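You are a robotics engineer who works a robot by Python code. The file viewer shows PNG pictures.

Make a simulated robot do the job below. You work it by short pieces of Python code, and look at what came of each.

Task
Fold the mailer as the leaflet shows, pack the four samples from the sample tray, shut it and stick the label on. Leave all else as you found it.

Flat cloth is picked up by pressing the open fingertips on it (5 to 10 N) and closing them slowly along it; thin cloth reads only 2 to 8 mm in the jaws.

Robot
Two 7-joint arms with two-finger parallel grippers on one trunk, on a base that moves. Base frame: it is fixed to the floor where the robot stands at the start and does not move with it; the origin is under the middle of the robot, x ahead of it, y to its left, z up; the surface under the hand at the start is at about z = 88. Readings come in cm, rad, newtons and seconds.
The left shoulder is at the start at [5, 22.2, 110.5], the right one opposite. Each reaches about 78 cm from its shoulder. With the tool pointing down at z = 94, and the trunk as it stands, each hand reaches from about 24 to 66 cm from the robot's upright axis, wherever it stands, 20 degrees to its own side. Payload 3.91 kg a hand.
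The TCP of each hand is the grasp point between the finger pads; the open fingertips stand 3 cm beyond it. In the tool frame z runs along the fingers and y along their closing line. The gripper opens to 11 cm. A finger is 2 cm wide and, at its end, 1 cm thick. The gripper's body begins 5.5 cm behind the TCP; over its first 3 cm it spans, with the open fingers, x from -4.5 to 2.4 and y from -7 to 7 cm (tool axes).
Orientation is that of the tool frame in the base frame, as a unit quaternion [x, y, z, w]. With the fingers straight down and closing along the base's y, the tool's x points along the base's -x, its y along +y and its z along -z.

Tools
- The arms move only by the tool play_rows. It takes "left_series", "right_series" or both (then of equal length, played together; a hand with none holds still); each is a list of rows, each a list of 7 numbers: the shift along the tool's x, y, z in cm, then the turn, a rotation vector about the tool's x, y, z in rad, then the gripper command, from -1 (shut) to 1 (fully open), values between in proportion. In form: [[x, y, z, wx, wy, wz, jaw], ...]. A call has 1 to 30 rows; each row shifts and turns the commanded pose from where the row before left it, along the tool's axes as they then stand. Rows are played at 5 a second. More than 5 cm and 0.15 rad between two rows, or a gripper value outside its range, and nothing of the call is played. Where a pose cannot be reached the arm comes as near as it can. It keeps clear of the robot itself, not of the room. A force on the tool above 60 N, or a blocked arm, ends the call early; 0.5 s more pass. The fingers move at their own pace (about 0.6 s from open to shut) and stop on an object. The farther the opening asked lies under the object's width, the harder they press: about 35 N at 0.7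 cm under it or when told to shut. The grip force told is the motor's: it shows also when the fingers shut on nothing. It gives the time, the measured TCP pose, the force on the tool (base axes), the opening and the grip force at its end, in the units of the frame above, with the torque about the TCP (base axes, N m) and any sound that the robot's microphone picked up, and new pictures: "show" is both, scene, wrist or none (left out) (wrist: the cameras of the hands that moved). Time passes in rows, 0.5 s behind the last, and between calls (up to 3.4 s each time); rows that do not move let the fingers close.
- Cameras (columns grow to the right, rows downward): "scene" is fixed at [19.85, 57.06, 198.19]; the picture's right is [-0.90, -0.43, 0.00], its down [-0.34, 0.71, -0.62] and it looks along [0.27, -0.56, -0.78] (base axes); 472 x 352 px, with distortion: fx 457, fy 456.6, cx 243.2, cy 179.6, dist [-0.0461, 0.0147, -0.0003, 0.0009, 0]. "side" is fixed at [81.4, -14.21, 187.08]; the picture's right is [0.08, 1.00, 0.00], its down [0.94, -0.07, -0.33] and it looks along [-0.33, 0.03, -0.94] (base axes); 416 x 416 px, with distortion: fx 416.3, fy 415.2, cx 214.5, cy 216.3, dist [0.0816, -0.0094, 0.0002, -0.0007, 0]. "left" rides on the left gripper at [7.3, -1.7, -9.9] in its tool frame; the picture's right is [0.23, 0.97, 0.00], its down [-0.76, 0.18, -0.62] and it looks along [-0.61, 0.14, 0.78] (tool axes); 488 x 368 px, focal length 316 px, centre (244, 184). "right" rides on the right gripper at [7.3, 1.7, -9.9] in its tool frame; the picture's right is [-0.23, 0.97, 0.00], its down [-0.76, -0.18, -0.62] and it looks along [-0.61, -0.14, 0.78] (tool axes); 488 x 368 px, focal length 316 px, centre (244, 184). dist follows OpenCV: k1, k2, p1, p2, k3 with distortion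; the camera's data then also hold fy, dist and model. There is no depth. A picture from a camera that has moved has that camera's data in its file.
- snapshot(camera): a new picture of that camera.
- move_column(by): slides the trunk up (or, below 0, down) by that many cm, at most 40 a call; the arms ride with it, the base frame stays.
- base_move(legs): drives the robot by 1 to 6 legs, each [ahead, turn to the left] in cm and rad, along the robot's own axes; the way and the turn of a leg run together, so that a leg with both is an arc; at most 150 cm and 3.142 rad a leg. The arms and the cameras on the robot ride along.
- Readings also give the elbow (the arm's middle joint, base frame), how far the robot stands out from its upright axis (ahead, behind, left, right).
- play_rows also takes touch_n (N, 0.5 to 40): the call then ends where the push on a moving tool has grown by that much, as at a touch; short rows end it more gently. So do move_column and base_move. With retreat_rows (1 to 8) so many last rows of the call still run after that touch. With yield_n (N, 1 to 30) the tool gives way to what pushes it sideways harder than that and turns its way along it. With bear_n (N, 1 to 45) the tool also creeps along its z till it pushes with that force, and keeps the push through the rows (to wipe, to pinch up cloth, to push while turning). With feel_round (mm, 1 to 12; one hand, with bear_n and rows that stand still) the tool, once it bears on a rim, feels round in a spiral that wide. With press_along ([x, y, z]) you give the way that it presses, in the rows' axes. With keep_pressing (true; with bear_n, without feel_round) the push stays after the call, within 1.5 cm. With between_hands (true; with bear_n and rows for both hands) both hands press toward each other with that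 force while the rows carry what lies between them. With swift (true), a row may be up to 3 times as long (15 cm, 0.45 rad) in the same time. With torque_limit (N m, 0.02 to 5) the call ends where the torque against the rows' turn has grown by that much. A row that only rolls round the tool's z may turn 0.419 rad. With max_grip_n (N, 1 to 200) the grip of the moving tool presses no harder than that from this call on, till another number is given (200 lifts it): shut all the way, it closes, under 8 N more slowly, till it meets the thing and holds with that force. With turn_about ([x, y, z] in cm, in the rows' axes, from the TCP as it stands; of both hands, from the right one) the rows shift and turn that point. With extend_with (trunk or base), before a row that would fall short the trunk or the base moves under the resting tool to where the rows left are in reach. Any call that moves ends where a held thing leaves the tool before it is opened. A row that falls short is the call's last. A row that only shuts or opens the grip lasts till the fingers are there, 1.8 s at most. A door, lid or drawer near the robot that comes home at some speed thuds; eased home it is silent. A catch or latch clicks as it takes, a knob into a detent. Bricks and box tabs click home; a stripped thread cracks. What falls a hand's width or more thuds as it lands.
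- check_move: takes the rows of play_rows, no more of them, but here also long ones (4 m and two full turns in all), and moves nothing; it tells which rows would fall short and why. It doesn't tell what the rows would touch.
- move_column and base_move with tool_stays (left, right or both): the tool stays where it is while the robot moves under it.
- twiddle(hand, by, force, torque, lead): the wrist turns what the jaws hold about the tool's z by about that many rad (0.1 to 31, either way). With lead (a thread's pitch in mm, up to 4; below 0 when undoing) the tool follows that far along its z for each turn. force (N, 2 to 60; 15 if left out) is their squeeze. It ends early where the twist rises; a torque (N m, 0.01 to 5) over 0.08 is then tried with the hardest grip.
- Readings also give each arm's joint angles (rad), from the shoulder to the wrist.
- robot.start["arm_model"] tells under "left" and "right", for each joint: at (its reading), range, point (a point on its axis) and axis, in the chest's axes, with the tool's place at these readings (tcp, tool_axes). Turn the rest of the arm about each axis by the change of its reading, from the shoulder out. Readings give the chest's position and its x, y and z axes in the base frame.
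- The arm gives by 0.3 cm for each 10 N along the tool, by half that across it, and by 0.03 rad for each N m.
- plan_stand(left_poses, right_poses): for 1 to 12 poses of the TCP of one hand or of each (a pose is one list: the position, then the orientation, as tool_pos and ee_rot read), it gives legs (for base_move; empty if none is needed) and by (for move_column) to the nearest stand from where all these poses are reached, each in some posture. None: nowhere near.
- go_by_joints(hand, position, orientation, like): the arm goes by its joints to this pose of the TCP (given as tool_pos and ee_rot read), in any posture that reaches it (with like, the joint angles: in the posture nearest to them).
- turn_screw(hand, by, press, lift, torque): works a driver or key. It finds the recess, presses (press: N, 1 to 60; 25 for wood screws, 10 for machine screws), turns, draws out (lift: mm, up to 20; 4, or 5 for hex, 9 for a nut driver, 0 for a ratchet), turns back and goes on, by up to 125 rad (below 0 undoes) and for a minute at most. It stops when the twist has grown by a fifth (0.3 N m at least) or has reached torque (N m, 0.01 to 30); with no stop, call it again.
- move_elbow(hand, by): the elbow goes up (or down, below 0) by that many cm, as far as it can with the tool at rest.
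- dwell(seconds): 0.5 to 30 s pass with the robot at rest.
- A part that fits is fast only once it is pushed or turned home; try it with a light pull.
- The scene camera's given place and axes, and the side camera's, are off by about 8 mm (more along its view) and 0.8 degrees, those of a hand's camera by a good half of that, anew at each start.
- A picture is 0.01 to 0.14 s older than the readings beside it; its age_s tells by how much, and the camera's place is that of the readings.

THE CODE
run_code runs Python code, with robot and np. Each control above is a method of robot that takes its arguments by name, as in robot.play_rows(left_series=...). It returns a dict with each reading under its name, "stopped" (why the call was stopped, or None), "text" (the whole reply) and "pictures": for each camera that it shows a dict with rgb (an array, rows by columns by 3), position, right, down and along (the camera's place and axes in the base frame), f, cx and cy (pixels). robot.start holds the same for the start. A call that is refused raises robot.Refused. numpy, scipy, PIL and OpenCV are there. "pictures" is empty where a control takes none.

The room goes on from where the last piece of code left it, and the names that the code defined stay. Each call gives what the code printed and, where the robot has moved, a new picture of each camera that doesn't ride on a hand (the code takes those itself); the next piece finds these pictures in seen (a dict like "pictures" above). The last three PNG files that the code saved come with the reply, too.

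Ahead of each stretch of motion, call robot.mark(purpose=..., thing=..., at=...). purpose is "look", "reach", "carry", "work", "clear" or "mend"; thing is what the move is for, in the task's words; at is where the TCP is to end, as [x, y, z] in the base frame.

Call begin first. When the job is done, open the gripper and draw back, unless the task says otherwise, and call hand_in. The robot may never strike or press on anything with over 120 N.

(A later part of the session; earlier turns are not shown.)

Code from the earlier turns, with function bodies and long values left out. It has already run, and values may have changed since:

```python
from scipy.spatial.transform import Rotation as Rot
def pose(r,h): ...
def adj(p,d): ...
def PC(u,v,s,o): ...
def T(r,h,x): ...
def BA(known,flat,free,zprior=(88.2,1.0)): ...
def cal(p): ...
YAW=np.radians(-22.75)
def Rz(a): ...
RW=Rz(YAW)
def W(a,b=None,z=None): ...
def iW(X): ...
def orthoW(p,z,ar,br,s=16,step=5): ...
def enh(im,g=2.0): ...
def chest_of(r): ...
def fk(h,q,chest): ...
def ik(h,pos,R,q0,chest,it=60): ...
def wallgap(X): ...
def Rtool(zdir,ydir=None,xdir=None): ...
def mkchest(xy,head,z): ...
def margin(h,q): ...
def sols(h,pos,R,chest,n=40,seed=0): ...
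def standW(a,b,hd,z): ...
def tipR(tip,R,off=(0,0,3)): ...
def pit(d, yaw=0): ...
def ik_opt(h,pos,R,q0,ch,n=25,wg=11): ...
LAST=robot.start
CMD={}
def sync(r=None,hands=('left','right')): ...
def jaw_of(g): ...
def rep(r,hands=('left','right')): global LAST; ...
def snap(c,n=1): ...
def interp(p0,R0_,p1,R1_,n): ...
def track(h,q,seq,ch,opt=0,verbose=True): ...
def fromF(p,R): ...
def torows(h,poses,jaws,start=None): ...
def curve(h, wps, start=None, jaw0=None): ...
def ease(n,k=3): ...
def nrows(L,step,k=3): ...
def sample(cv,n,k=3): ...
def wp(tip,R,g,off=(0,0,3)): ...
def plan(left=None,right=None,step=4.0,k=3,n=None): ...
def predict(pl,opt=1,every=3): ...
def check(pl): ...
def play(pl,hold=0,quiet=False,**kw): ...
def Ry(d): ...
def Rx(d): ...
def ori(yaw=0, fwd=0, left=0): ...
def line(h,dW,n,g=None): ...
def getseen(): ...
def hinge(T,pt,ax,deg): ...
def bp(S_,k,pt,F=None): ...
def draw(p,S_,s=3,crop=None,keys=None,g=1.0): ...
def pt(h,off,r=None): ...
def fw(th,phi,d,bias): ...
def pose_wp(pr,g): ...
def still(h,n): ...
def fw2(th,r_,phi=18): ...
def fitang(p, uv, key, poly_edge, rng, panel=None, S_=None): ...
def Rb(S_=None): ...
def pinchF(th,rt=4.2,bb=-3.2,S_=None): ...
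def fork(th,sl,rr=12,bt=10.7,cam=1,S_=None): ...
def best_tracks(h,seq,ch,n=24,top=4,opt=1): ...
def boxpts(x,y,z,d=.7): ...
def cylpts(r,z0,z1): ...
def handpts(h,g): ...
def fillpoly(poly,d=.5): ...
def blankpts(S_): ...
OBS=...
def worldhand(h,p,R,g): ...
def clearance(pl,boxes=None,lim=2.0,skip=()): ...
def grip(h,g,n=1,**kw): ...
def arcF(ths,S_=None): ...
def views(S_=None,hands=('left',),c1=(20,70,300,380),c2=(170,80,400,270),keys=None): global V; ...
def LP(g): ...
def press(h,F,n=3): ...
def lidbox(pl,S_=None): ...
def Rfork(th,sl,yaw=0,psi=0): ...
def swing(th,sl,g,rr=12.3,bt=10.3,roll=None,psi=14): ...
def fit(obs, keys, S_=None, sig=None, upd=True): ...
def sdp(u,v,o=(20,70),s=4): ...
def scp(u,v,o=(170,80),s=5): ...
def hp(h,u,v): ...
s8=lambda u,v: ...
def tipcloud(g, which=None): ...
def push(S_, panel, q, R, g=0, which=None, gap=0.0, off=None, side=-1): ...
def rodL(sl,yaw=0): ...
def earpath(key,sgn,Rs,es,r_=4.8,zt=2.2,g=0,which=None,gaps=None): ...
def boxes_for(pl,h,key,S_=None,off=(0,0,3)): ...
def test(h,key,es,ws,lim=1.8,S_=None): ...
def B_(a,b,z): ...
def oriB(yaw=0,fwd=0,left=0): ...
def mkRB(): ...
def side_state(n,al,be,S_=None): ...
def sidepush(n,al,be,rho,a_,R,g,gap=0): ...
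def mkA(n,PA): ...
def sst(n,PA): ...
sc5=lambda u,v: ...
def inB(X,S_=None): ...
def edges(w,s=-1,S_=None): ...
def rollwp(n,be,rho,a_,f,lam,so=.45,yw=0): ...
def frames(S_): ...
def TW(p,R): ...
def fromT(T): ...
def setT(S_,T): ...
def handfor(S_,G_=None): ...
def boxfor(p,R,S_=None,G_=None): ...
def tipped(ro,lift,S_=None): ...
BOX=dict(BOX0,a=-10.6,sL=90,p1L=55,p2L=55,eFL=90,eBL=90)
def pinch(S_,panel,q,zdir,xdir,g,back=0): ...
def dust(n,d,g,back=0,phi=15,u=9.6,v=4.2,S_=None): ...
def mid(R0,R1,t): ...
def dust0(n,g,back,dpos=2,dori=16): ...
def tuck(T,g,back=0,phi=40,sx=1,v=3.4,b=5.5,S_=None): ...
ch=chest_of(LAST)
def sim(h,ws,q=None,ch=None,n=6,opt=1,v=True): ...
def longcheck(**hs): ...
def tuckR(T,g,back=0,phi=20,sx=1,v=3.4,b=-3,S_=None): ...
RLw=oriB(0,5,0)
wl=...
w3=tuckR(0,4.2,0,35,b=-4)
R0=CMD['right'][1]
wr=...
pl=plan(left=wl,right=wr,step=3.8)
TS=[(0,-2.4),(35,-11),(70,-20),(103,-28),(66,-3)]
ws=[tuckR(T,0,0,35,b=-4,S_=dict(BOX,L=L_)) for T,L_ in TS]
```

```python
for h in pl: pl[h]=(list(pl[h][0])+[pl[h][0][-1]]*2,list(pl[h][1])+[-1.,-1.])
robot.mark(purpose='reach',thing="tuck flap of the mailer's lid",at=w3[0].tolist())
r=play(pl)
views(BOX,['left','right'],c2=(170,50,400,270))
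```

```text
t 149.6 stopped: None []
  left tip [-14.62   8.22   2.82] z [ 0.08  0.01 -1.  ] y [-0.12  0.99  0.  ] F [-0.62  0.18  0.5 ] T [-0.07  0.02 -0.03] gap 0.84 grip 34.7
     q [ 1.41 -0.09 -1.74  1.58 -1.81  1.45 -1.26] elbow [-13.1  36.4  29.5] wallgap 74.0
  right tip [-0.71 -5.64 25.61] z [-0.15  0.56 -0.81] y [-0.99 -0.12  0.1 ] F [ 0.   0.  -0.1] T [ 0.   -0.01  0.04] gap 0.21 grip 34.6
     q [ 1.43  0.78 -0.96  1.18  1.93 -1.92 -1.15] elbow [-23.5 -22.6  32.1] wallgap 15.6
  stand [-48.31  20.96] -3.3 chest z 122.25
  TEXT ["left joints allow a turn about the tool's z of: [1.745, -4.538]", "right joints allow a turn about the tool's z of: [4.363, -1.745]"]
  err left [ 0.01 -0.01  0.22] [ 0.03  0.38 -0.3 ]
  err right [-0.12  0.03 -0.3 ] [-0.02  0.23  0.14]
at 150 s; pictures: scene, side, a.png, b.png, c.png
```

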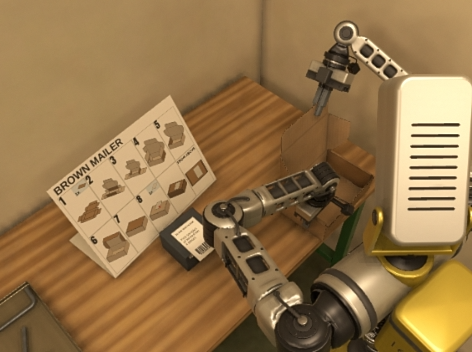

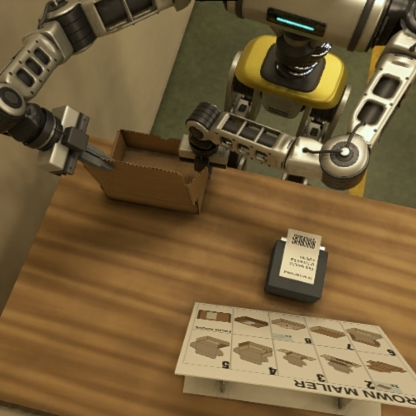

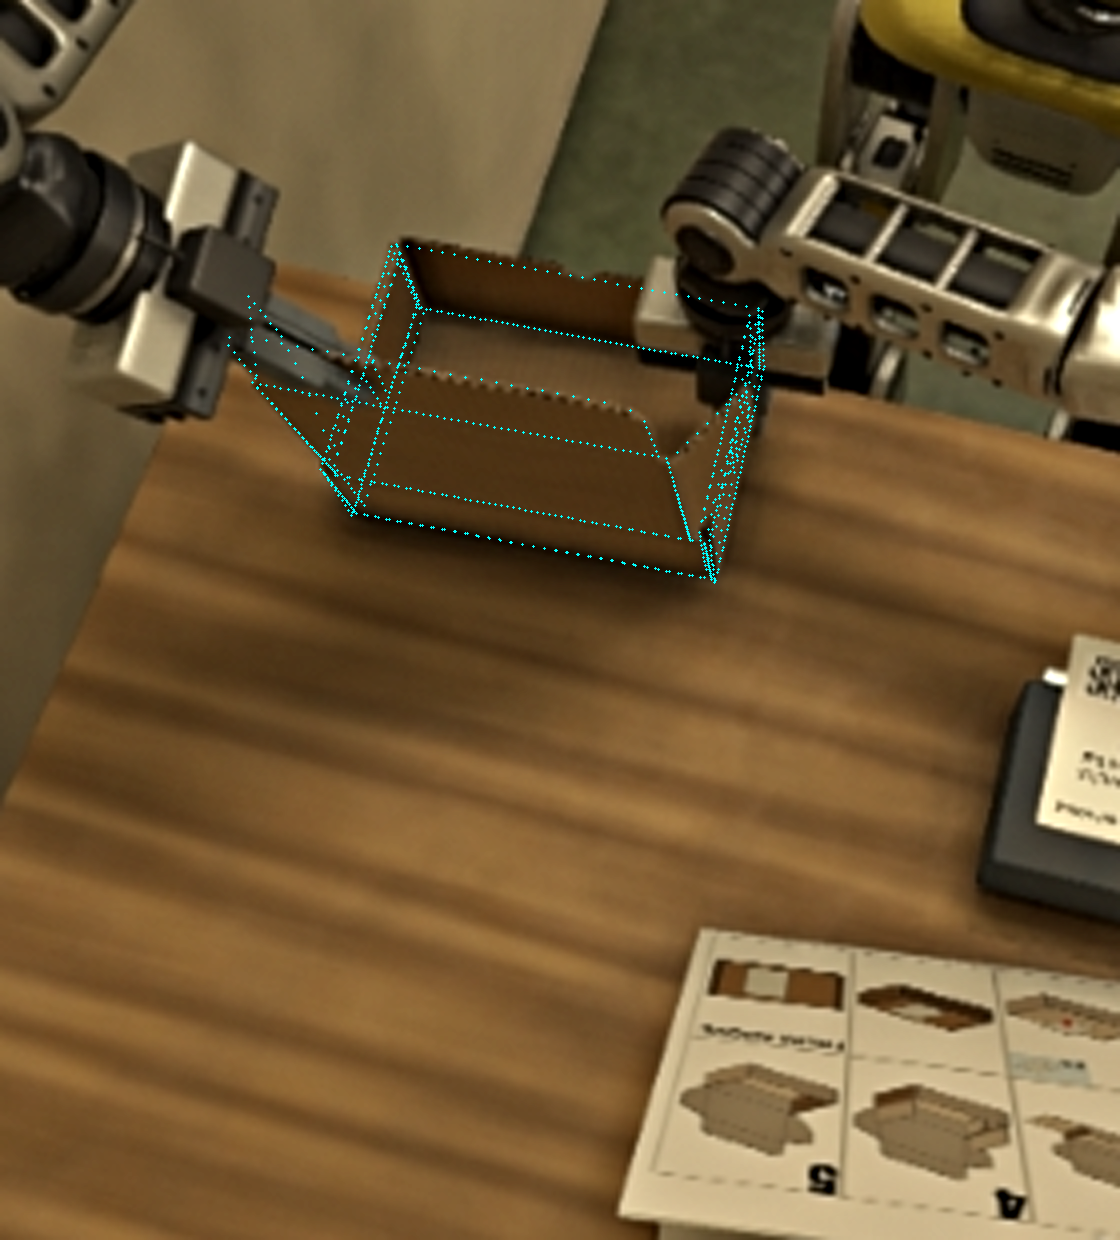

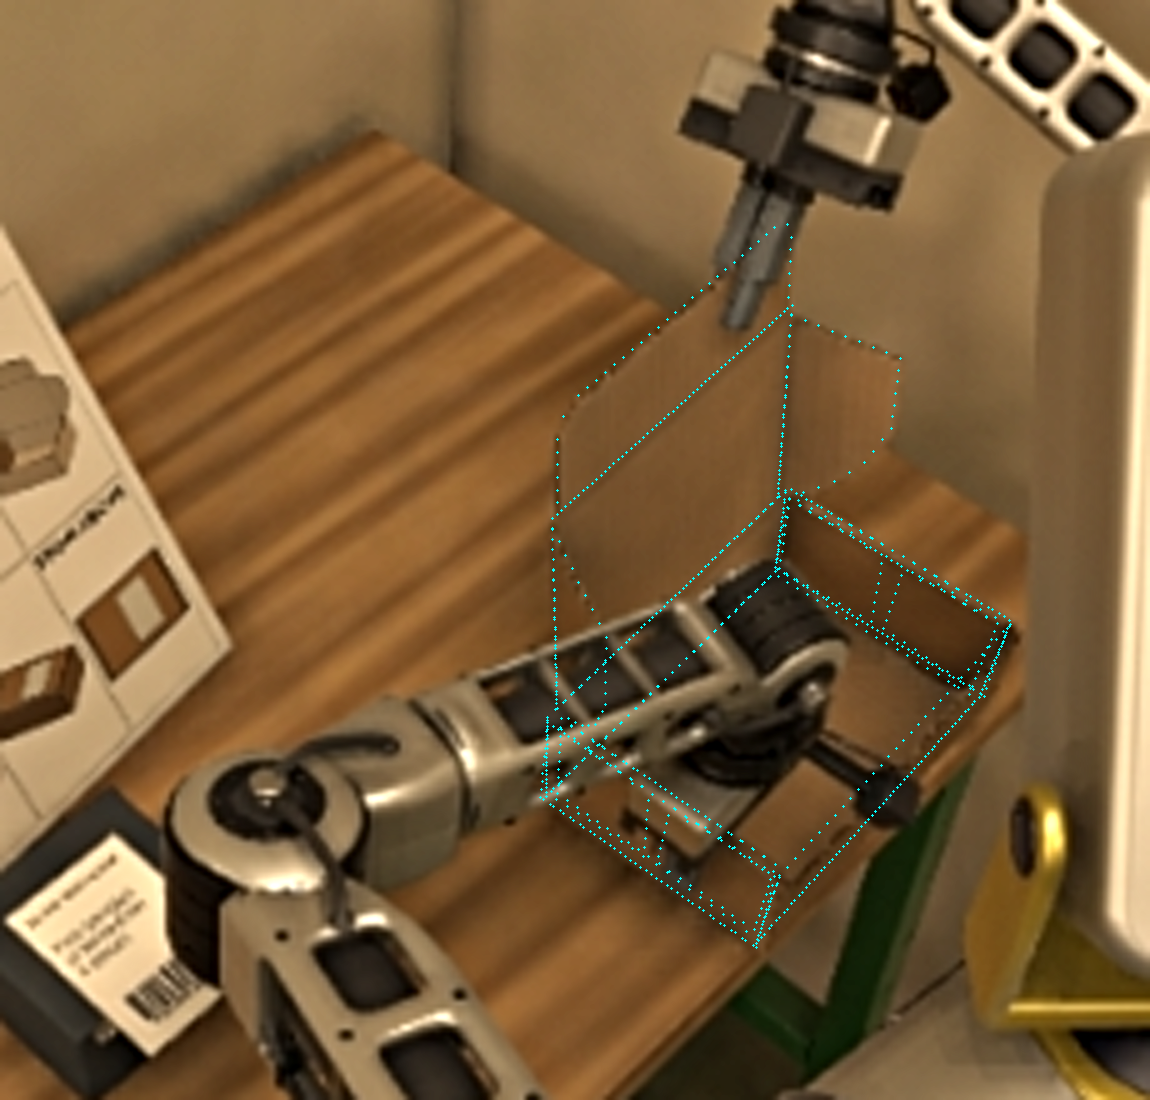

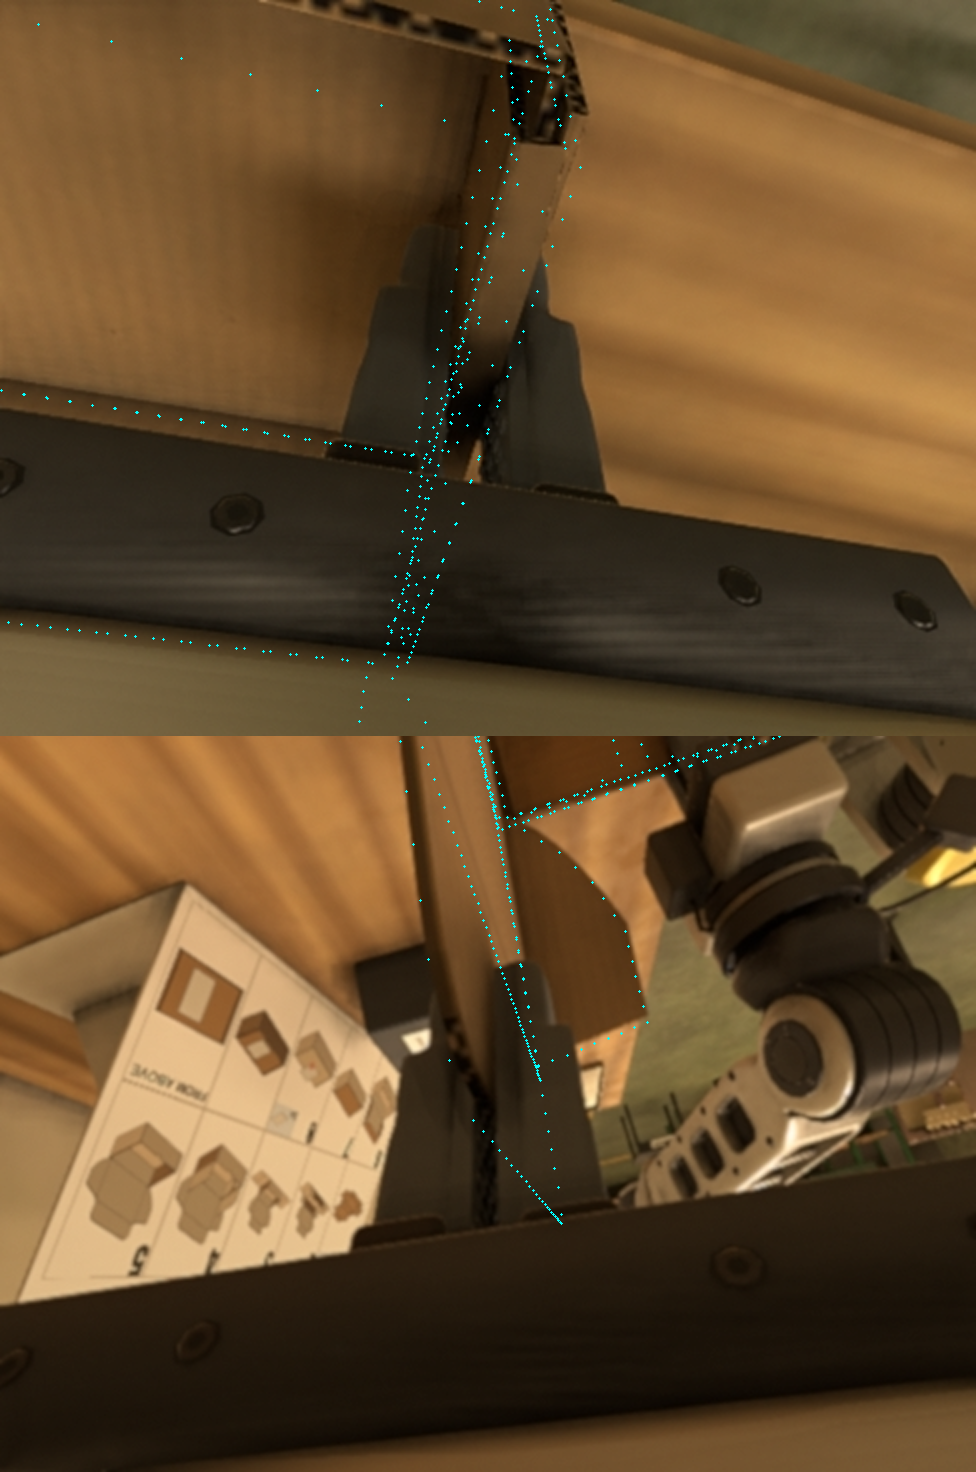

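```python
LEAFPIC=cal(snap('right',8))
GL=np.linalg.inv(TW(*pose(LAST,'left')))@frames(BOX)['base']
GT=np.linalg.inv(frames(BOX)['T'])@TW(*pose(LAST,'right'));sag=CMD['right'][0]-pose(LAST,'right')[0]
def tk(T,L_): p,R=fromT(frames(dict(BOX,T=T,L=L_))['T']@GT);return (p+sag,R)
t1=ease(13,3);t2=ease(8,2)
seq=[(104*t,-2.4-23.6*t) for t in t1]+[(104-37*t,-26+23*t) for t in t2]
gs=[0]*18+[1.5,3.2,4.5]
pl={'right':([tk(*x) for x in seq],[jaw_of(g) for g in gs])}
check(pl)
robot.mark(purpose='work',thing="tuck flap of the mailer's lid",at=pl['right'][0][-1][0].tolist())
r=play(pl);rep(r,['left'])
BOX.update(T=64)
views(BOX,['right'],c2=(170,50,400,270))
```

```text
pred right 21 rows [ 0.22  1.52 -0.22  2.08  2.14 -0.55 -1.95] e 0.000 margin 0.14 wallgap 8 elbow [-44. -31.  33.] wrist [-17. -20.  33.]
every row is in reach
t 154.2 stopped: None []
  right tip [-3.43 -5.88 24.  ] z [ 0.63  0.66 -0.41] y [-0.49 -0.06 -0.87] F [0.54 0.01 0.3 ] T [ 0.01 -0.03  0.02] gap 4.47 grip 0.0
     q [ 0.48  1.55 -0.51  2.09  2.2  -0.52 -1.99] elbow [-44.2 -31.5  33.9] wallgap 8.0
  stand [-48.31  20.96] -3.3 chest z 122.22
  TEXT ["right joints allow a turn about the tool's z of: [4.887, -1.222]"]
  err right [-0.07  0.12 -0.21] [-0.03  0.28  0.26]
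t 154.2 stopped: None []
  left tip [-14.58   8.23   2.83] z [ 0.08  0.01 -1.  ] y [-0.12  0.99  0.  ] F [-0.08 -0.58  0.4 ] T [ 0.   -0.01  0.01] gap 0.84 grip 35.1
     q [ 1.41 -0.09 -1.74  1.58 -1.81  1.45 -1.26] elbow [-13.1  36.4  29.5] wallgap 74.0
  stand [-48.31  20.96] -3.3 chest z 122.22
at 154 s; pictures: scene, side, a.png, b.png, c.png
```

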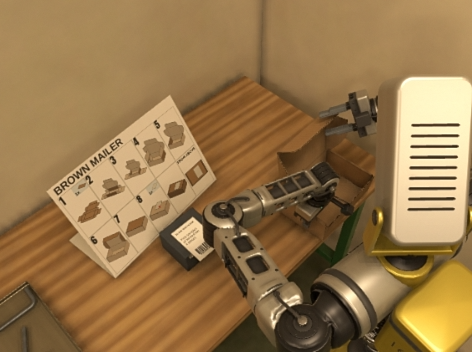

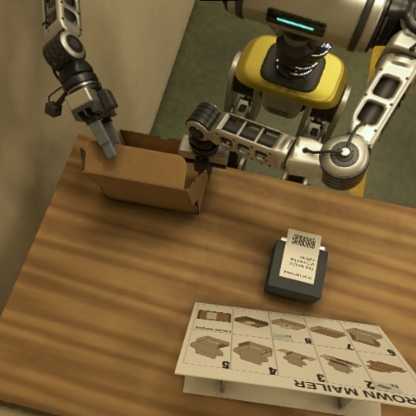

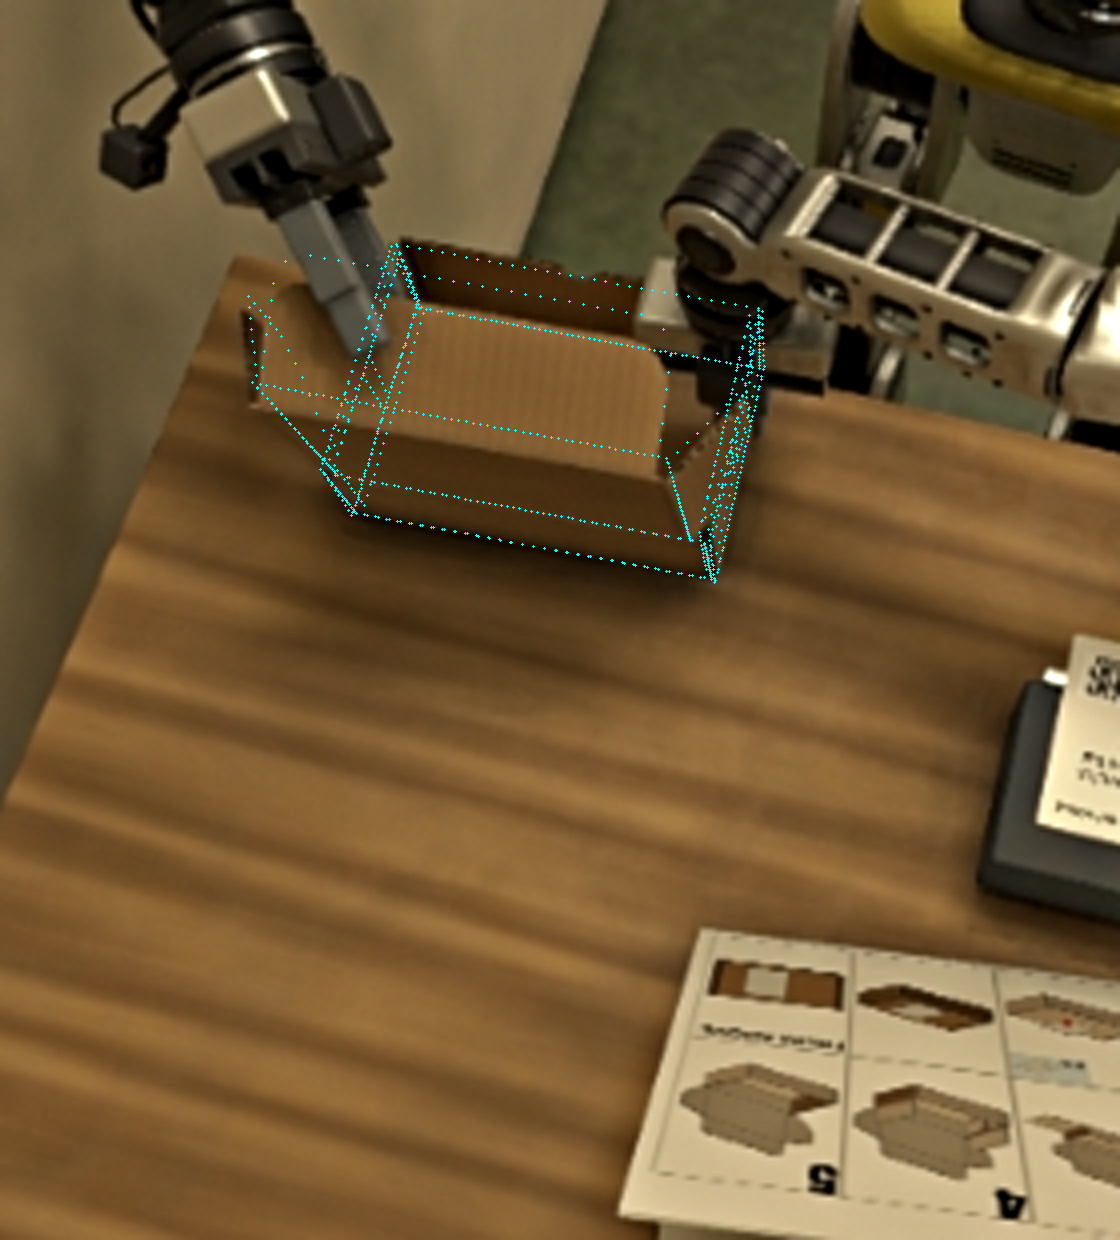

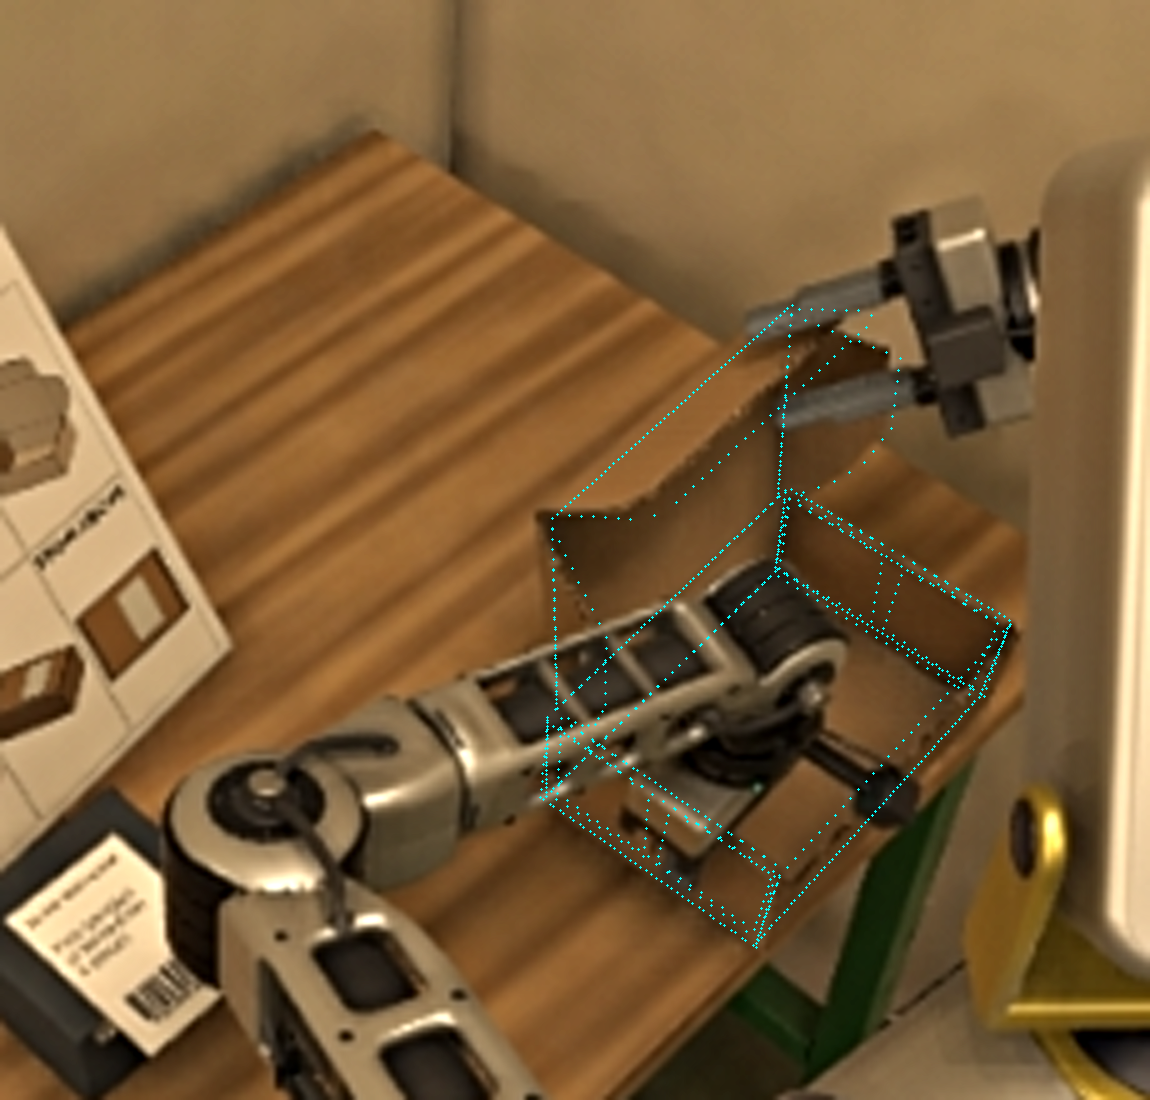

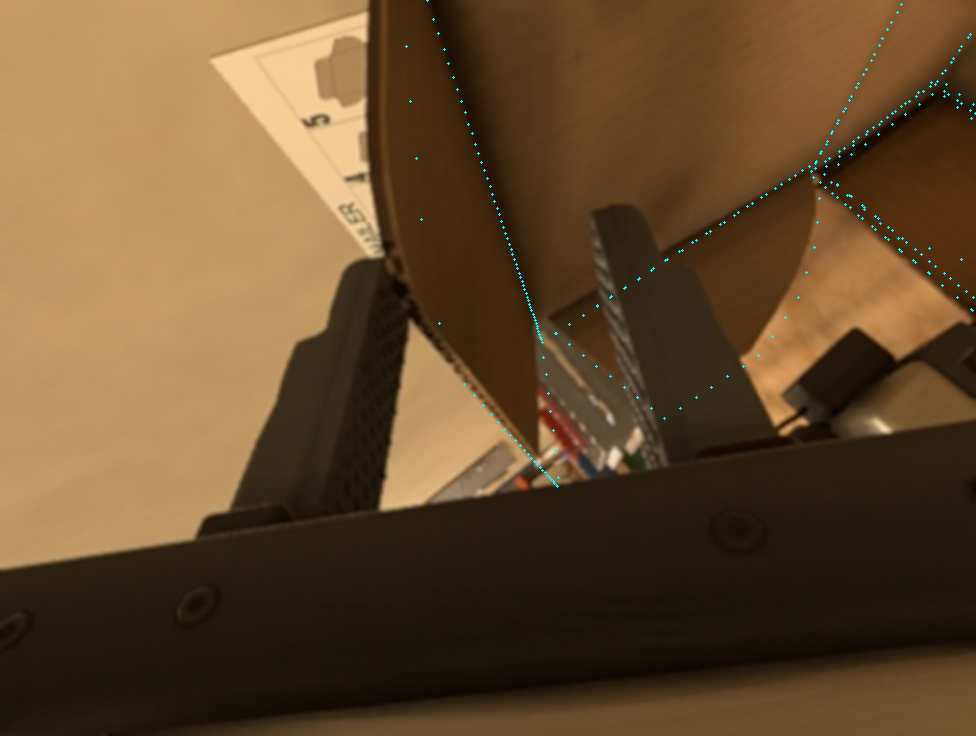

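```python
O=[sdp(251,406)+('L',(29.9,-10.7)),sdp(664,479)+('L',(29.9,10.7)),sdp(530,325)+('T',[(36.7,-8),(36.7,8)]),sdp(600,337)+('T',[(36.7,-8),(36.7,8)]),sc5(536,512)+('L',(29.9,10.7)),sc5(700,453)+('T',[(36.7,-8),(36.7,8)]),hp('right',377,100)+('T',[(36.7,-8),(36.7,8)])]
fit(O,['L','T'])
BN=dict(BOX,a=-12,b=58,yaw=3.5)
def forkside(n,S_,g=5.4,phi=40,psi=28,u=10.2,gapA=0,gapB=0):
    s=1 if n=='L' else -1;F=frames(S_);FL=F['L'];ph,ps=np.radians([phi,psi])
    out=np.array([0,s*np.cos(ps),-np.sin(ps)]);U=np.array([1.,0,0])
    z=-(np.cos(ph)*U+np.sin(ph)*out);x=-np.sin(ph)*U+np.cos(ph)*out;Rl=np.stack([x,np.cross(z,x),z],1)
    wA=-1 if Rl[2,1]>0 else 1
    cA=(tipcloud(g,wA)-[0,0,3])@Rl.T;cB=(tipcloud(g,-wA)-[0,0,3])@Rl.T
    d=np.radians(S_['d'+n]);nB=np.array([0,s*np.sin(d),-np.cos(d)])
    w=-.15-gapA-cA[:,2].max()
    # finger B on the flap's outer face
    b=s*((.15+gapB-(cB@nB).min()-w*nB[2])/abs(nB[1])+10.7)
    tip=np.array([14.9+u,b,w]);R=RW@FL[:3,:3]@Rl
    return wp(bp(S_,'L',tip),R,g)
def rodgrip(a,b,yaw,fwd,z=.5,g=4): return wp((a,b,z),ori(yaw,fwd,0),g)
def closeS(L_,T=60,d=93): return dict(BN,L=L_,T=T,dL=d,dR=d)
KP={'left':[('carry',handfor(BN,GL)+(0,)),('Z',rodgrip(-13.4,83,0,0)),('J',rodgrip(2,85.2,-24,10)),('L',rodgrip(15,81.5,-88,18)),('U',rodgrip(13,91.5,6,22)),
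   ('inbox',rodgrip(-12,58,-86,10)),('fork0',forkside('L',closeS(-5))),('fork55',forkside('L',closeS(55)))],
  'right':[('fork0',forkside('R',closeS(-5))),('fork55',forkside('R',closeS(55))),('tuck',rodgrip(-17,56,93,0,15)),('tuck2',rodgrip(-19,56,93,28,10)),
   ('label',wp((-3,35.5,7.4),Rtool((1,0,-.25),xdir=(0,-1,0)),3)),('labelon',wp((-14,57,9),Rtool((1,0,-.25),xdir=(0,-1,0)),0))]}
for st_ in [(-51,63,-8,122),(-51,63,-8,116),(-53,65,-12,118)]:
    ch=standW(*st_);print(st_)
    for h in KP:
        q=np.array(LAST[h+'_joint angles']) if h=='left' else np.array([1.43,.78,-.96,1.18,1.93,-1.9,-1.15])
        for nme,w in KP[h]:
            qs,mm,ee=sim(h,[w],q,ch,v=False);q,e=ik_opt(h,w[0],w[1],qs[-1],ch,15,wg=-50);print('  ',h,nme,q,'e %.3f m %.2f'%(e,margin(h,q)),iW(fk(h,q,ch)[2][3]).round(0))
```

```text
fit {'L': -7.52, 'T': 76.71} res [-1.4  0.3 -0.9  1.1  1.1  0.9 -0.9 -0.8  2.3 -0. ]
(-51, 63, -8, 122)
   left carry [ 1.49  0.65 -1.83  2.15 -1.88  1.36 -1.4 ] e 0.000 m 0.37 [-16.  97.  32.]
   left Z [ 1.31  1.13 -1.7   2.14 -1.87  1.33 -1.95] e 0.000 m 0.38 [-25. 108.  30.]
   left J [ 1.46  0.95 -1.81  1.64 -1.81  1.14 -2.65] e 0.000 m 0.35 [-21. 105.  31.]
   left L [ 1.78  0.51 -2.54  1.49 -2.11  0.57 -2.97] e 0.320 m 0.03 [-15.  94.  38.]
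   left U [ 1.33  0.89 -1.63  1.24 -1.86  0.96 -2.43] e 0.000 m 0.57 [-20. 103.  29.]
   left inbox [ 1.62  0.19 -2.03  1.8  -1.81  1.16 -2.81] e 0.000 m 0.19 [-13.  84.  35.]
   left fork0 [ 2.18  0.52 -2.54  2.15 -1.85  0.01 -2.97] e 0.662 m 0.03 [-19.  95.  48.]
   left fork55 [ 2.16  0.81 -2.54  2.48 -2.76  0.61 -2.97] e 0.069 m 0.03 [-22. 102.  45.]
   right fork0 [ 1.58  0.34 -1.61  0.83  2.35 -1.78 -1.64] e 0.000 m 0.22 [-22.  28.  34.]
   right fork55 [ 1.    1.1  -1.16  2.23  1.38 -0.86 -1.5 ] e 0.000 m 0.28 [-40.  13.  27.]
   right tuck [ 1.89  0.34 -1.79  1.96  1.81 -1.36 -0.2 ] e 0.000 m 0.55 [-23.  28.  43.]
   right tuck2 [ 1.8   0.27 -1.93  2.37  1.05 -1.41  0.43] e 0.000 m 0.14 [-22.  30.  40.]
   right label [ 0.81  1.06 -1.51  2.08 -0.56 -0.94  0.22] e 0.000 m 0.43 [-41.  14.  23.]
   right labelon [ 0.01  0.29 -1.12  2.23 -0.98 -1.22 -0.54] e 0.000 m 0.28 [-49.  33.   5.]
(-51, 63, -8, 116)
   left carry [ 1.73  0.65 -1.86  2.2  -1.66  1.36 -1.4 ] e 0.000 m 0.32 [-16.  97.  31.]
   left Z [ 1.54  1.16 -1.74  2.2  -1.7   1.42 -1.95] e 0.000 m 0.31 [-26. 109.  27.]
   left J [ 1.58  0.99 -1.77  1.7  -1.73  1.27 -2.67] e 0.000 m 0.34 [-22. 105.  28.]
   left L [ 1.92  0.53 -2.54  1.6  -2.06  0.64 -2.97] e 0.364 m 0.03 [-16.  95.  36.]
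   left U [ 1.46  0.93 -1.63  1.32 -1.81  1.08 -2.44] e 0.000 m 0.57 [-21. 104.  26.]
   left inbox [ 1.75  0.22 -1.95  1.86 -1.68  1.23 -2.85] e 0.000 m 0.16 [-13.  85.  32.]
   left fork0 [ 2.12  0.41 -2.54  1.25 -2.83 -1.35 -1.76] e 0.362 m 0.03 [-17.  92.  41.]
   left fork55 [ 2.44  0.68 -2.54  2.48 -2.46  0.5  -2.97] e 0.119 m 0.03 [-24. 100.  45.]
   right fork0 [ 1.68  0.32 -1.59  0.8   2.39 -1.87 -1.58] e 0.000 m 0.14 [-22.  29.  31.]
   right fork55 [ 1.25  1.12 -1.2   2.26  1.54 -0.94 -1.45] e 0.000 m 0.26 [-39.  13.  24.]
   right tuck [ 2.03  0.35 -1.74  1.92  1.97 -1.43 -0.26] e 0.000 m 0.58 [-25.  28.  40.]
   right tuck2 [ 1.99  0.31 -1.83  2.39  1.3  -1.37  0.36] e 0.000 m 0.13 [-24.  29.  39.]
   right label [ 0.93  1.13 -1.47  2.22 -0.35 -0.97  0.08] e 0.000 m 0.29 [-41.  13.  19.]
   right labelon [ 0.01  0.18 -1.07  2.38 -0.9  -1.31 -0.8 ] e 0.000 m 0.14 [-48.  37.  -2.]
(-53, 65, -12, 118)
   left carry [ 1.62  0.68 -1.82  2.14 -1.73  1.38 -1.4 ] e 0.000 m 0.38 [-16.  97.  31.]
   left Z [ 1.43  1.17 -1.69  2.16 -1.76  1.4  -1.92] e 0.000 m 0.35 [-25. 109.  28.]
   left J [ 1.52  1.   -1.76  1.66 -1.76  1.23 -2.64] e 0.000 m 0.36 [-21. 106.  29.]
   left L [ 1.87  0.56 -2.54  1.54 -2.06  0.63 -2.97] e 0.353 m 0.03 [-16.  95.  36.]
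   left U [ 1.4   0.95 -1.61  1.27 -1.84  1.05 -2.41] e 0.000 m 0.59 [-20. 104.  27.]
   left inbox [ 1.69  0.24 -1.96  1.78 -1.71  1.23 -2.86] e 0.000 m 0.14 [-14.  85.  33.]
   left fork0 [ 2.03  0.44 -2.54  1.17 -2.83 -1.34 -1.79] e 0.377 m 0.03 [-16.  92.  41.]
   left fork55 [ 2.35  0.76 -2.54  2.48 -2.54  0.59 -2.97] e 0.079 m 0.03 [-23. 101.  45.]
   right fork0 [ 1.72  0.02 -2.17  0.31  2.83 -1.98 -1.91] e 0.016 m 0.03 [-24.  37.  33.]
   right fork55 [ 1.51  1.04 -1.57  2.1   1.67 -0.77 -1.62] e 0.000 m 0.42 [-41.  15.  29.]
   right tuck [ 1.95  0.31 -1.75  1.83  1.91 -1.43 -0.37] e 0.000 m 0.58 [-28.  29.  40.]
   right tuck2 [ 1.89  0.34 -1.85  2.32  1.18 -1.35  0.22] e 0.000 m 0.20 [-28.  29.  38.]
   right label [ 0.77  1.   -1.25  2.05 -0.33 -0.8  -0.05] e 0.000 m 0.47 [-45.  16.  18.]
   right labelon [ 0.14  0.27 -1.09  2.3  -0.77 -1.26 -0.69] e 0.000 m 0.22 [-49.  35.   1.]
at 154 s; pictures: none, as the robot has not moved
```

```python
def flip(w): return (w[0],w[1]@np.diag([-1.,-1,1]),w[2])
KP['left']=[('carry',handfor(BN,GL)+(0,)),('Z',rodgrip(-13.4,83,0,0)),('J',rodgrip(2,85.2,-24,10)),('inboxJ',rodgrip(-12,58,90,10)),('L',rodgrip(15,81.5,92,18)),('U',rodgrip(13,91.5,6,22)),
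   ('inbox',rodgrip(-12,58,93,10)),('fork0',flip(forkside('L',closeS(-5)))),('fork55',flip(forkside('L',closeS(55))))]
for st_ in [(-50.5,61,-4,122),(-50.5,58,0,122)]:
    ch=standW(*st_);print(st_)
    for h in KP:
        q=np.array(LAST[h+'_joint angles']) if h=='left' else np.array([1.43,.78,-.96,1.18,1.93,-1.9,-1.15])
        for nme,w in KP[h]:
            qs,mm,ee=sim(h,[w],q,ch,v=False);q,e=ik_opt(h,w[0],w[1],qs[-1],ch,15,wg=-50);print('  ',h,nme,q,'e %.3f m %.2f'%(e,margin(h,q)),iW(fk(h,q,ch)[2][3]).round(0))
for L_ in(-5,25,55):
    S_=closeS(L_,T=70);a,b=flip(forkside('L',S_)),forkside('R',S_)
    print(L_,inB(iW(a[0]+3*a[1][:,2]),S_),end='');clearance({'left':([a[:2]],[a[2]]),'right':([b[:2]],[b[2]])},S_,lim=2.5)
print(OBS.keys())
```

```text
(-50.5, 61, -4, 122)
   left carry [ 1.49  0.64 -1.83  2.14 -1.87  1.36 -1.46] e 0.000 m 0.37 [-18.  97.  32.]
   left Z [ 1.32  1.09 -1.69  2.1  -1.85  1.33 -2.02] e 0.000 m 0.41 [-27. 107.  30.]
   left J [ 1.49  0.89 -1.84  1.59 -1.77  1.12 -2.71] e 0.000 m 0.29 [-22. 103.  32.]
   left inboxJ [ 1.45  0.23 -1.85  1.81 -1.94  1.33  0.16] e 0.000 m 0.63 [-15.  86.  30.]
   left L [ 1.34  0.52 -1.59  0.97 -1.84  1.08 -0.94] e 0.000 m 0.92 [-17.  94.  28.]
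   left U [ 1.35  0.81 -1.65  1.16 -1.81  0.95 -2.51] e 0.000 m 0.49 [-21. 101.  29.]
   left inbox [ 1.45  0.23 -1.85  1.81 -1.94  1.33  0.21] e 0.000 m 0.63 [-15.  86.  30.]
   left fork0 [ 1.61  0.73 -1.65  1.41 -0.76  1.41 -1.29] e 0.000 m 0.60 [-19. 100.  35.]
   left fork55 [ 1.12  1.13 -1.39  2.48 -2.3   0.93 -0.74] e 0.042 m 0.03 [-29. 108.  28.]
   right fork0 [ 1.55  0.47 -1.55  1.03  2.31 -1.71 -1.53] e 0.000 m 0.29 [-21.  25.  34.]
   right fork55 [ 0.97  1.16 -1.14  2.32  1.28 -0.85 -1.36] e 0.000 m 0.19 [-37.  11.  27.]
   right tuck [ 1.89  0.36 -1.78  2.    1.8  -1.36 -0.11] e 0.000 m 0.51 [-21.  28.  43.]
   right tuck2 [ 1.83  0.22 -1.95  2.39  1.08 -1.42  0.55] e 0.000 m 0.13 [-19.  32.  41.]
   right label [ 0.95  1.09 -1.72  2.16 -0.58 -1.1   0.31] e 0.000 m 0.36 [-36.  12.  25.]
   right labelon [-0.05  0.25 -1.12  2.23 -1.07 -1.25 -0.54] e 0.000 m 0.29 [-48.  33.   5.]
(-50.5, 58, 0, 122)
   left carry [ 1.5   0.66 -1.84  2.13 -1.87  1.34 -1.57] e 0.000 m 0.39 [-21.  97.  32.]
   left Z [ 1.32  1.07 -1.69  2.03 -1.83  1.33 -2.14] e 0.000 m 0.48 [-30. 105.  30.]
   left J [ 1.51  0.83 -1.87  1.5  -1.72  1.09 -2.82] e 0.000 m 0.18 [-24. 101.  32.]
   left inboxJ [ 1.43  0.26 -1.83  1.83 -1.96  1.34  0.09] e 0.000 m 0.66 [-17.  86.  29.]
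   left L [ 1.34  0.43 -1.58  0.83 -1.8   1.07 -1.08] e 0.000 m 0.80 [-18.  91.  28.]
   left U [ 1.35  0.71 -1.65  1.01 -1.74  0.94 -2.66] e 0.000 m 0.34 [-22.  98.  29.]
   left inbox [ 1.46  0.25 -1.85  1.83 -1.94  1.31  0.15] e 0.000 m 0.65 [-16.  86.  30.]
   left fork0 [ 1.65  0.67 -1.71  1.32 -0.72  1.46 -1.38] e 0.000 m 0.54 [-21.  97.  36.]
   left fork55 [ 0.86  1.14 -1.09  2.48 -2.2   0.96 -0.95] e 0.004 m 0.03 [-34. 107.  26.]
   right fork0 [ 1.52  0.55 -1.49  1.14  2.28 -1.66 -1.43] e 0.000 m 0.35 [-19.  22.  33.]
   right fork55 [ 0.92  1.16 -1.11  2.39  1.14 -0.88 -1.2 ] e 0.000 m 0.12 [-34.   9.  26.]
   right tuck [ 1.87  0.34 -1.76  2.    1.79 -1.38 -0.02] e 0.000 m 0.52 [-18.  28.  42.]
   right tuck2 [ 1.83  0.17 -1.94  2.35  1.12 -1.46  0.63] e 0.000 m 0.16 [-17.  33.  41.]
   right label [ 1.05  1.06 -1.87  2.21 -0.57 -1.26  0.36] e 0.000 m 0.31 [-32.  11.  25.]
   right labelon [ 0.06  0.23 -1.23  2.18 -1.09 -1.42 -0.47] e 0.000 m 0.33 [-43.  31.   5.]
-5 [ 7.57 10.02 17.95] clearance<2.5: {'left/fingers/L': (0.3, 0), 'left/fingers/T': (1.6, 0), 'left/fingers/dL': (0.2, 0), 'right/fingers/L': (0.3, 0), 'right/fingers/T': (1.6, 0), 'right/fingers/dR': (0.2, 0)}
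25 [ 2.44 10.02 16.37] clearance<2.5: {'left/fingers/L': (0.3, 0), 'left/fingers/T': (1.6, 0), 'left/fingers/dL': (0.2, 0), 'right/fingers/L': (0.3, 0), 'right/fingers/T': (1.6, 0), 'right/fingers/dR': (0.2, 0)}
55 [-1.21 10.02 12.43] clearance<2.5: {'left/fingers/L': (0.3, 0), 'left/fingers/T': (1.6, 0), 'left/fingers/sL': (2.3, 0), 'left/fingers/p1L': (2.3, 0), 'left/fingers/p2L': (2.4, 0), 'left/fingers/dL': (0.2, 0), 'right/fingers/L': (0.3, 0), 'right/fingers/T': (1.6, 0), 'right/fingers/sR': (2.3, 0), 'right/fingers/p1R': (2.3, 0), 'right/fingers/p2R': (2.4, 0), 'right/fingers/dR': (0.2, 0)}
dict_keys(['leaflet', 'dispenser'])
at 154 s; pictures: none, as the robot has not moved
```

```python
def standT(a,b,hd):
    T=np.eye(4);T[:3,:3]=Rz(np.radians(hd));T[:2,3]=a,b;return T
def standnow(r=None):
    x,y,hd=(r or LAST)['robot x, y, heading'];return (*iW([x,y,88])[:2],np.degrees(hd-YAW))
ST1=(-52,60,-2);Tback=standT(*standnow())@np.linalg.inv(standT(*ST1))
def back_(w): return fromT(Tback@TW(w[0],w[1]))+(w[2],)
BN=dict(BOX,a=-12,b=58,yaw=3.5)
Blift=setT(BOX,Tback@frames(dict(BN,z=11.25))['base']);print({k:round(float(Blift[k]),1) for k in('a','b','z','yaw')})
Rid=forkside('R',closeS(30))[1];idle=back_(wp(bp(BN,'base',(1,-21,27)),Rid,5.4))
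p,R=CMD['right']
wr=[(p-R[:,2]*7.5+[0,0,1],R,jaw_of(5)),idle]
n=18
prs=plan(right=wr,n=n)['right']
Bm1=dict(BOX,z=3.2,b=-1.6);Bm2=dict(BOX,z=9.5,b=7,a=-9.8,yaw=5)
wl=[handfor(b,GL)+(-1,) for b in(Bm1,Bm2,Blift)]
pls=plan(left=wl,n=n-5)['left']
pl={'right':prs,'left':([CMD['left']]*5+pls[0],[-1.]*n)}
boxes=[boxfor(*x,G_=GL) for x in pl['left'][0]]
clearance(pl,boxes,lim=3,skip=[('left','fingers')]);check(pl)
print([round(float(np.linalg.norm(a[0]-b[0])),1) for a,b in zip(pl['right'][0][1:],pl['right'][0])])
print(min(OBS['dispenser'].query(np.vstack(list(blankpts(b).values())))[0].min() for b in boxes[::2]))
```

```text
{'a': -8.4, 'b': 18.1, 'z': 11.2, 'yaw': 2.2}
 clearance<3.0: {'left/body/dL': (2.8, 17), 'left/fingers/table': (2.5, 0), 'right/fingers/T': (1.4, 2), 'right/fingers/dR': (2.1, 10)}
 pred right 18 rows [ 1.41  1.07 -0.98  1.74  2.03 -1.61 -1.55] e 0.000 margin 0.16 wallgap 8 elbow [-31. -28.  33.] wrist [ -8. -15.  45.]
 pred left 18 rows [ 1.85  0.65 -1.81  2.14 -1.5   1.39 -1.58] e 0.000 margin 0.31 wallgap 47 elbow [-17.  58.  41.] wrist [-13.  29.  36.]
every row is in reach
[1.5, 1.9, 1.9, 1.9, 0.0, 0.1, 0.1, 0.2, 0.4, 0.5, 0.7, 1.0, 1.2, 1.5, 1.6, 1.1, 0.5]
3.854071517943065
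at 154 s; pictures: scene, side
```

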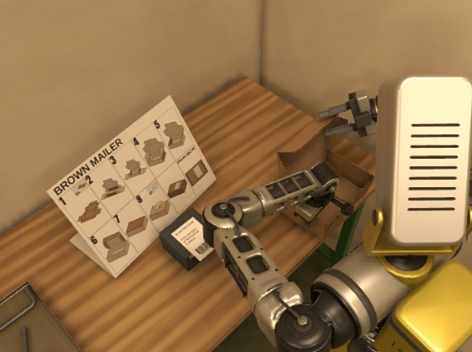

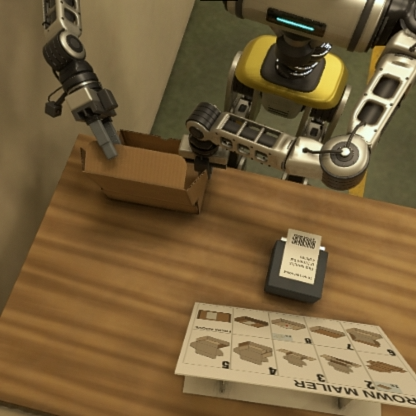

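```python
p,R=CMD['right'];Ri=mid(R,idle[1],.7)
wr=[(p-R[:,2]*5.5+[0,0,.4],R,jaw_of(5)),wp((-8.8,-12,28.5),Ri,5.4)]
prs=plan(right=wr,n=9,k=2)['right'];prs=(list(prs[0])+[prs[0][-1]]*8,list(prs[1])+[prs[1][-1]]*8);n=17
pls=plan(left=wl,n=n-4)['left']
pl={'right':prs,'left':([CMD['left']]*4+pls[0],[-1.]*n)}
boxes=[boxfor(*x,G_=GL) for x in pl['left'][0]]
clearance(pl,boxes,lim=3,skip=[('left','fingers')]);predict(pl)
robot.mark(purpose='carry',thing='the folded mailer, to the sample tray',at=pl['left'][0][-1][0].tolist())
r=play(pl)
BOX=boxfor(*pose(r,'left'),G_=GL)
views(BOX,['right'],c1=(80,70,360,380),c2=(130,50,360,290))
```

```text
clearance<3.0: {'left/body/dL': (2.8, 16), 'left/fingers/table': (2.5, 0), 'right/fingers/T': (1.7, 0), 'right/fingers/dR': (3.0, 8)}
 pred right 17 rows [ 1.18  1.41 -0.78  1.77  2.16 -1.48 -1.82] e 0.000 margin 0.21 wallgap 8 elbow [-40. -31.  33.] wrist [-14. -26.  45.]
 pred left 17 rows [ 1.85  0.65 -1.81  2.14 -1.5   1.39 -1.58] e 0.000 margin 0.31 wallgap 47 elbow [-17.  58.  41.] wrist [-13.  29.  36.]
t 158.1 stopped: None []
  right tip [ -8.86 -12.01  28.32] z [ 0.24  0.63 -0.74] y [-0.73 -0.38 -0.56] F [-0.13  0.05 -0.5 ] T [-0.02  0.    0.01] gap 5.4 grip 0.1
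     q [ 0.86  1.28 -0.33  1.76  2.04 -1.63 -1.73] elbow [-38.1 -30.7  29.2] wallgap 8.4
  left tip [-11.28  29.59  14.1 ] z [ 0.08  0.   -1.  ] y [-0.03  1.   -0.  ] F [-0.73  0.45 -0.5 ] T [ 0.11  0.04 -0.03] gap 0.84 grip 35.0
     q [ 1.6   0.68 -1.52  2.13 -1.59  1.61 -1.59] elbow [-16.7  58.3  34.8] wallgap 96.1
  stand [-48.31  20.96] -3.3 chest z 121.78
  TEXT ["left joints allow a turn about the tool's z of: [1.396, -4.538]", "right joints allow a turn about the tool's z of: [4.712, -1.396]"]
  err right [-0.03 -0.01 -0.17] [-0.13  0.49  0.28]
  err left [0.06 0.13 0.28] [-0.1  0.3 -0.3]
at 158 s; pictures: scene, side, a.png, b.png, c.png
```

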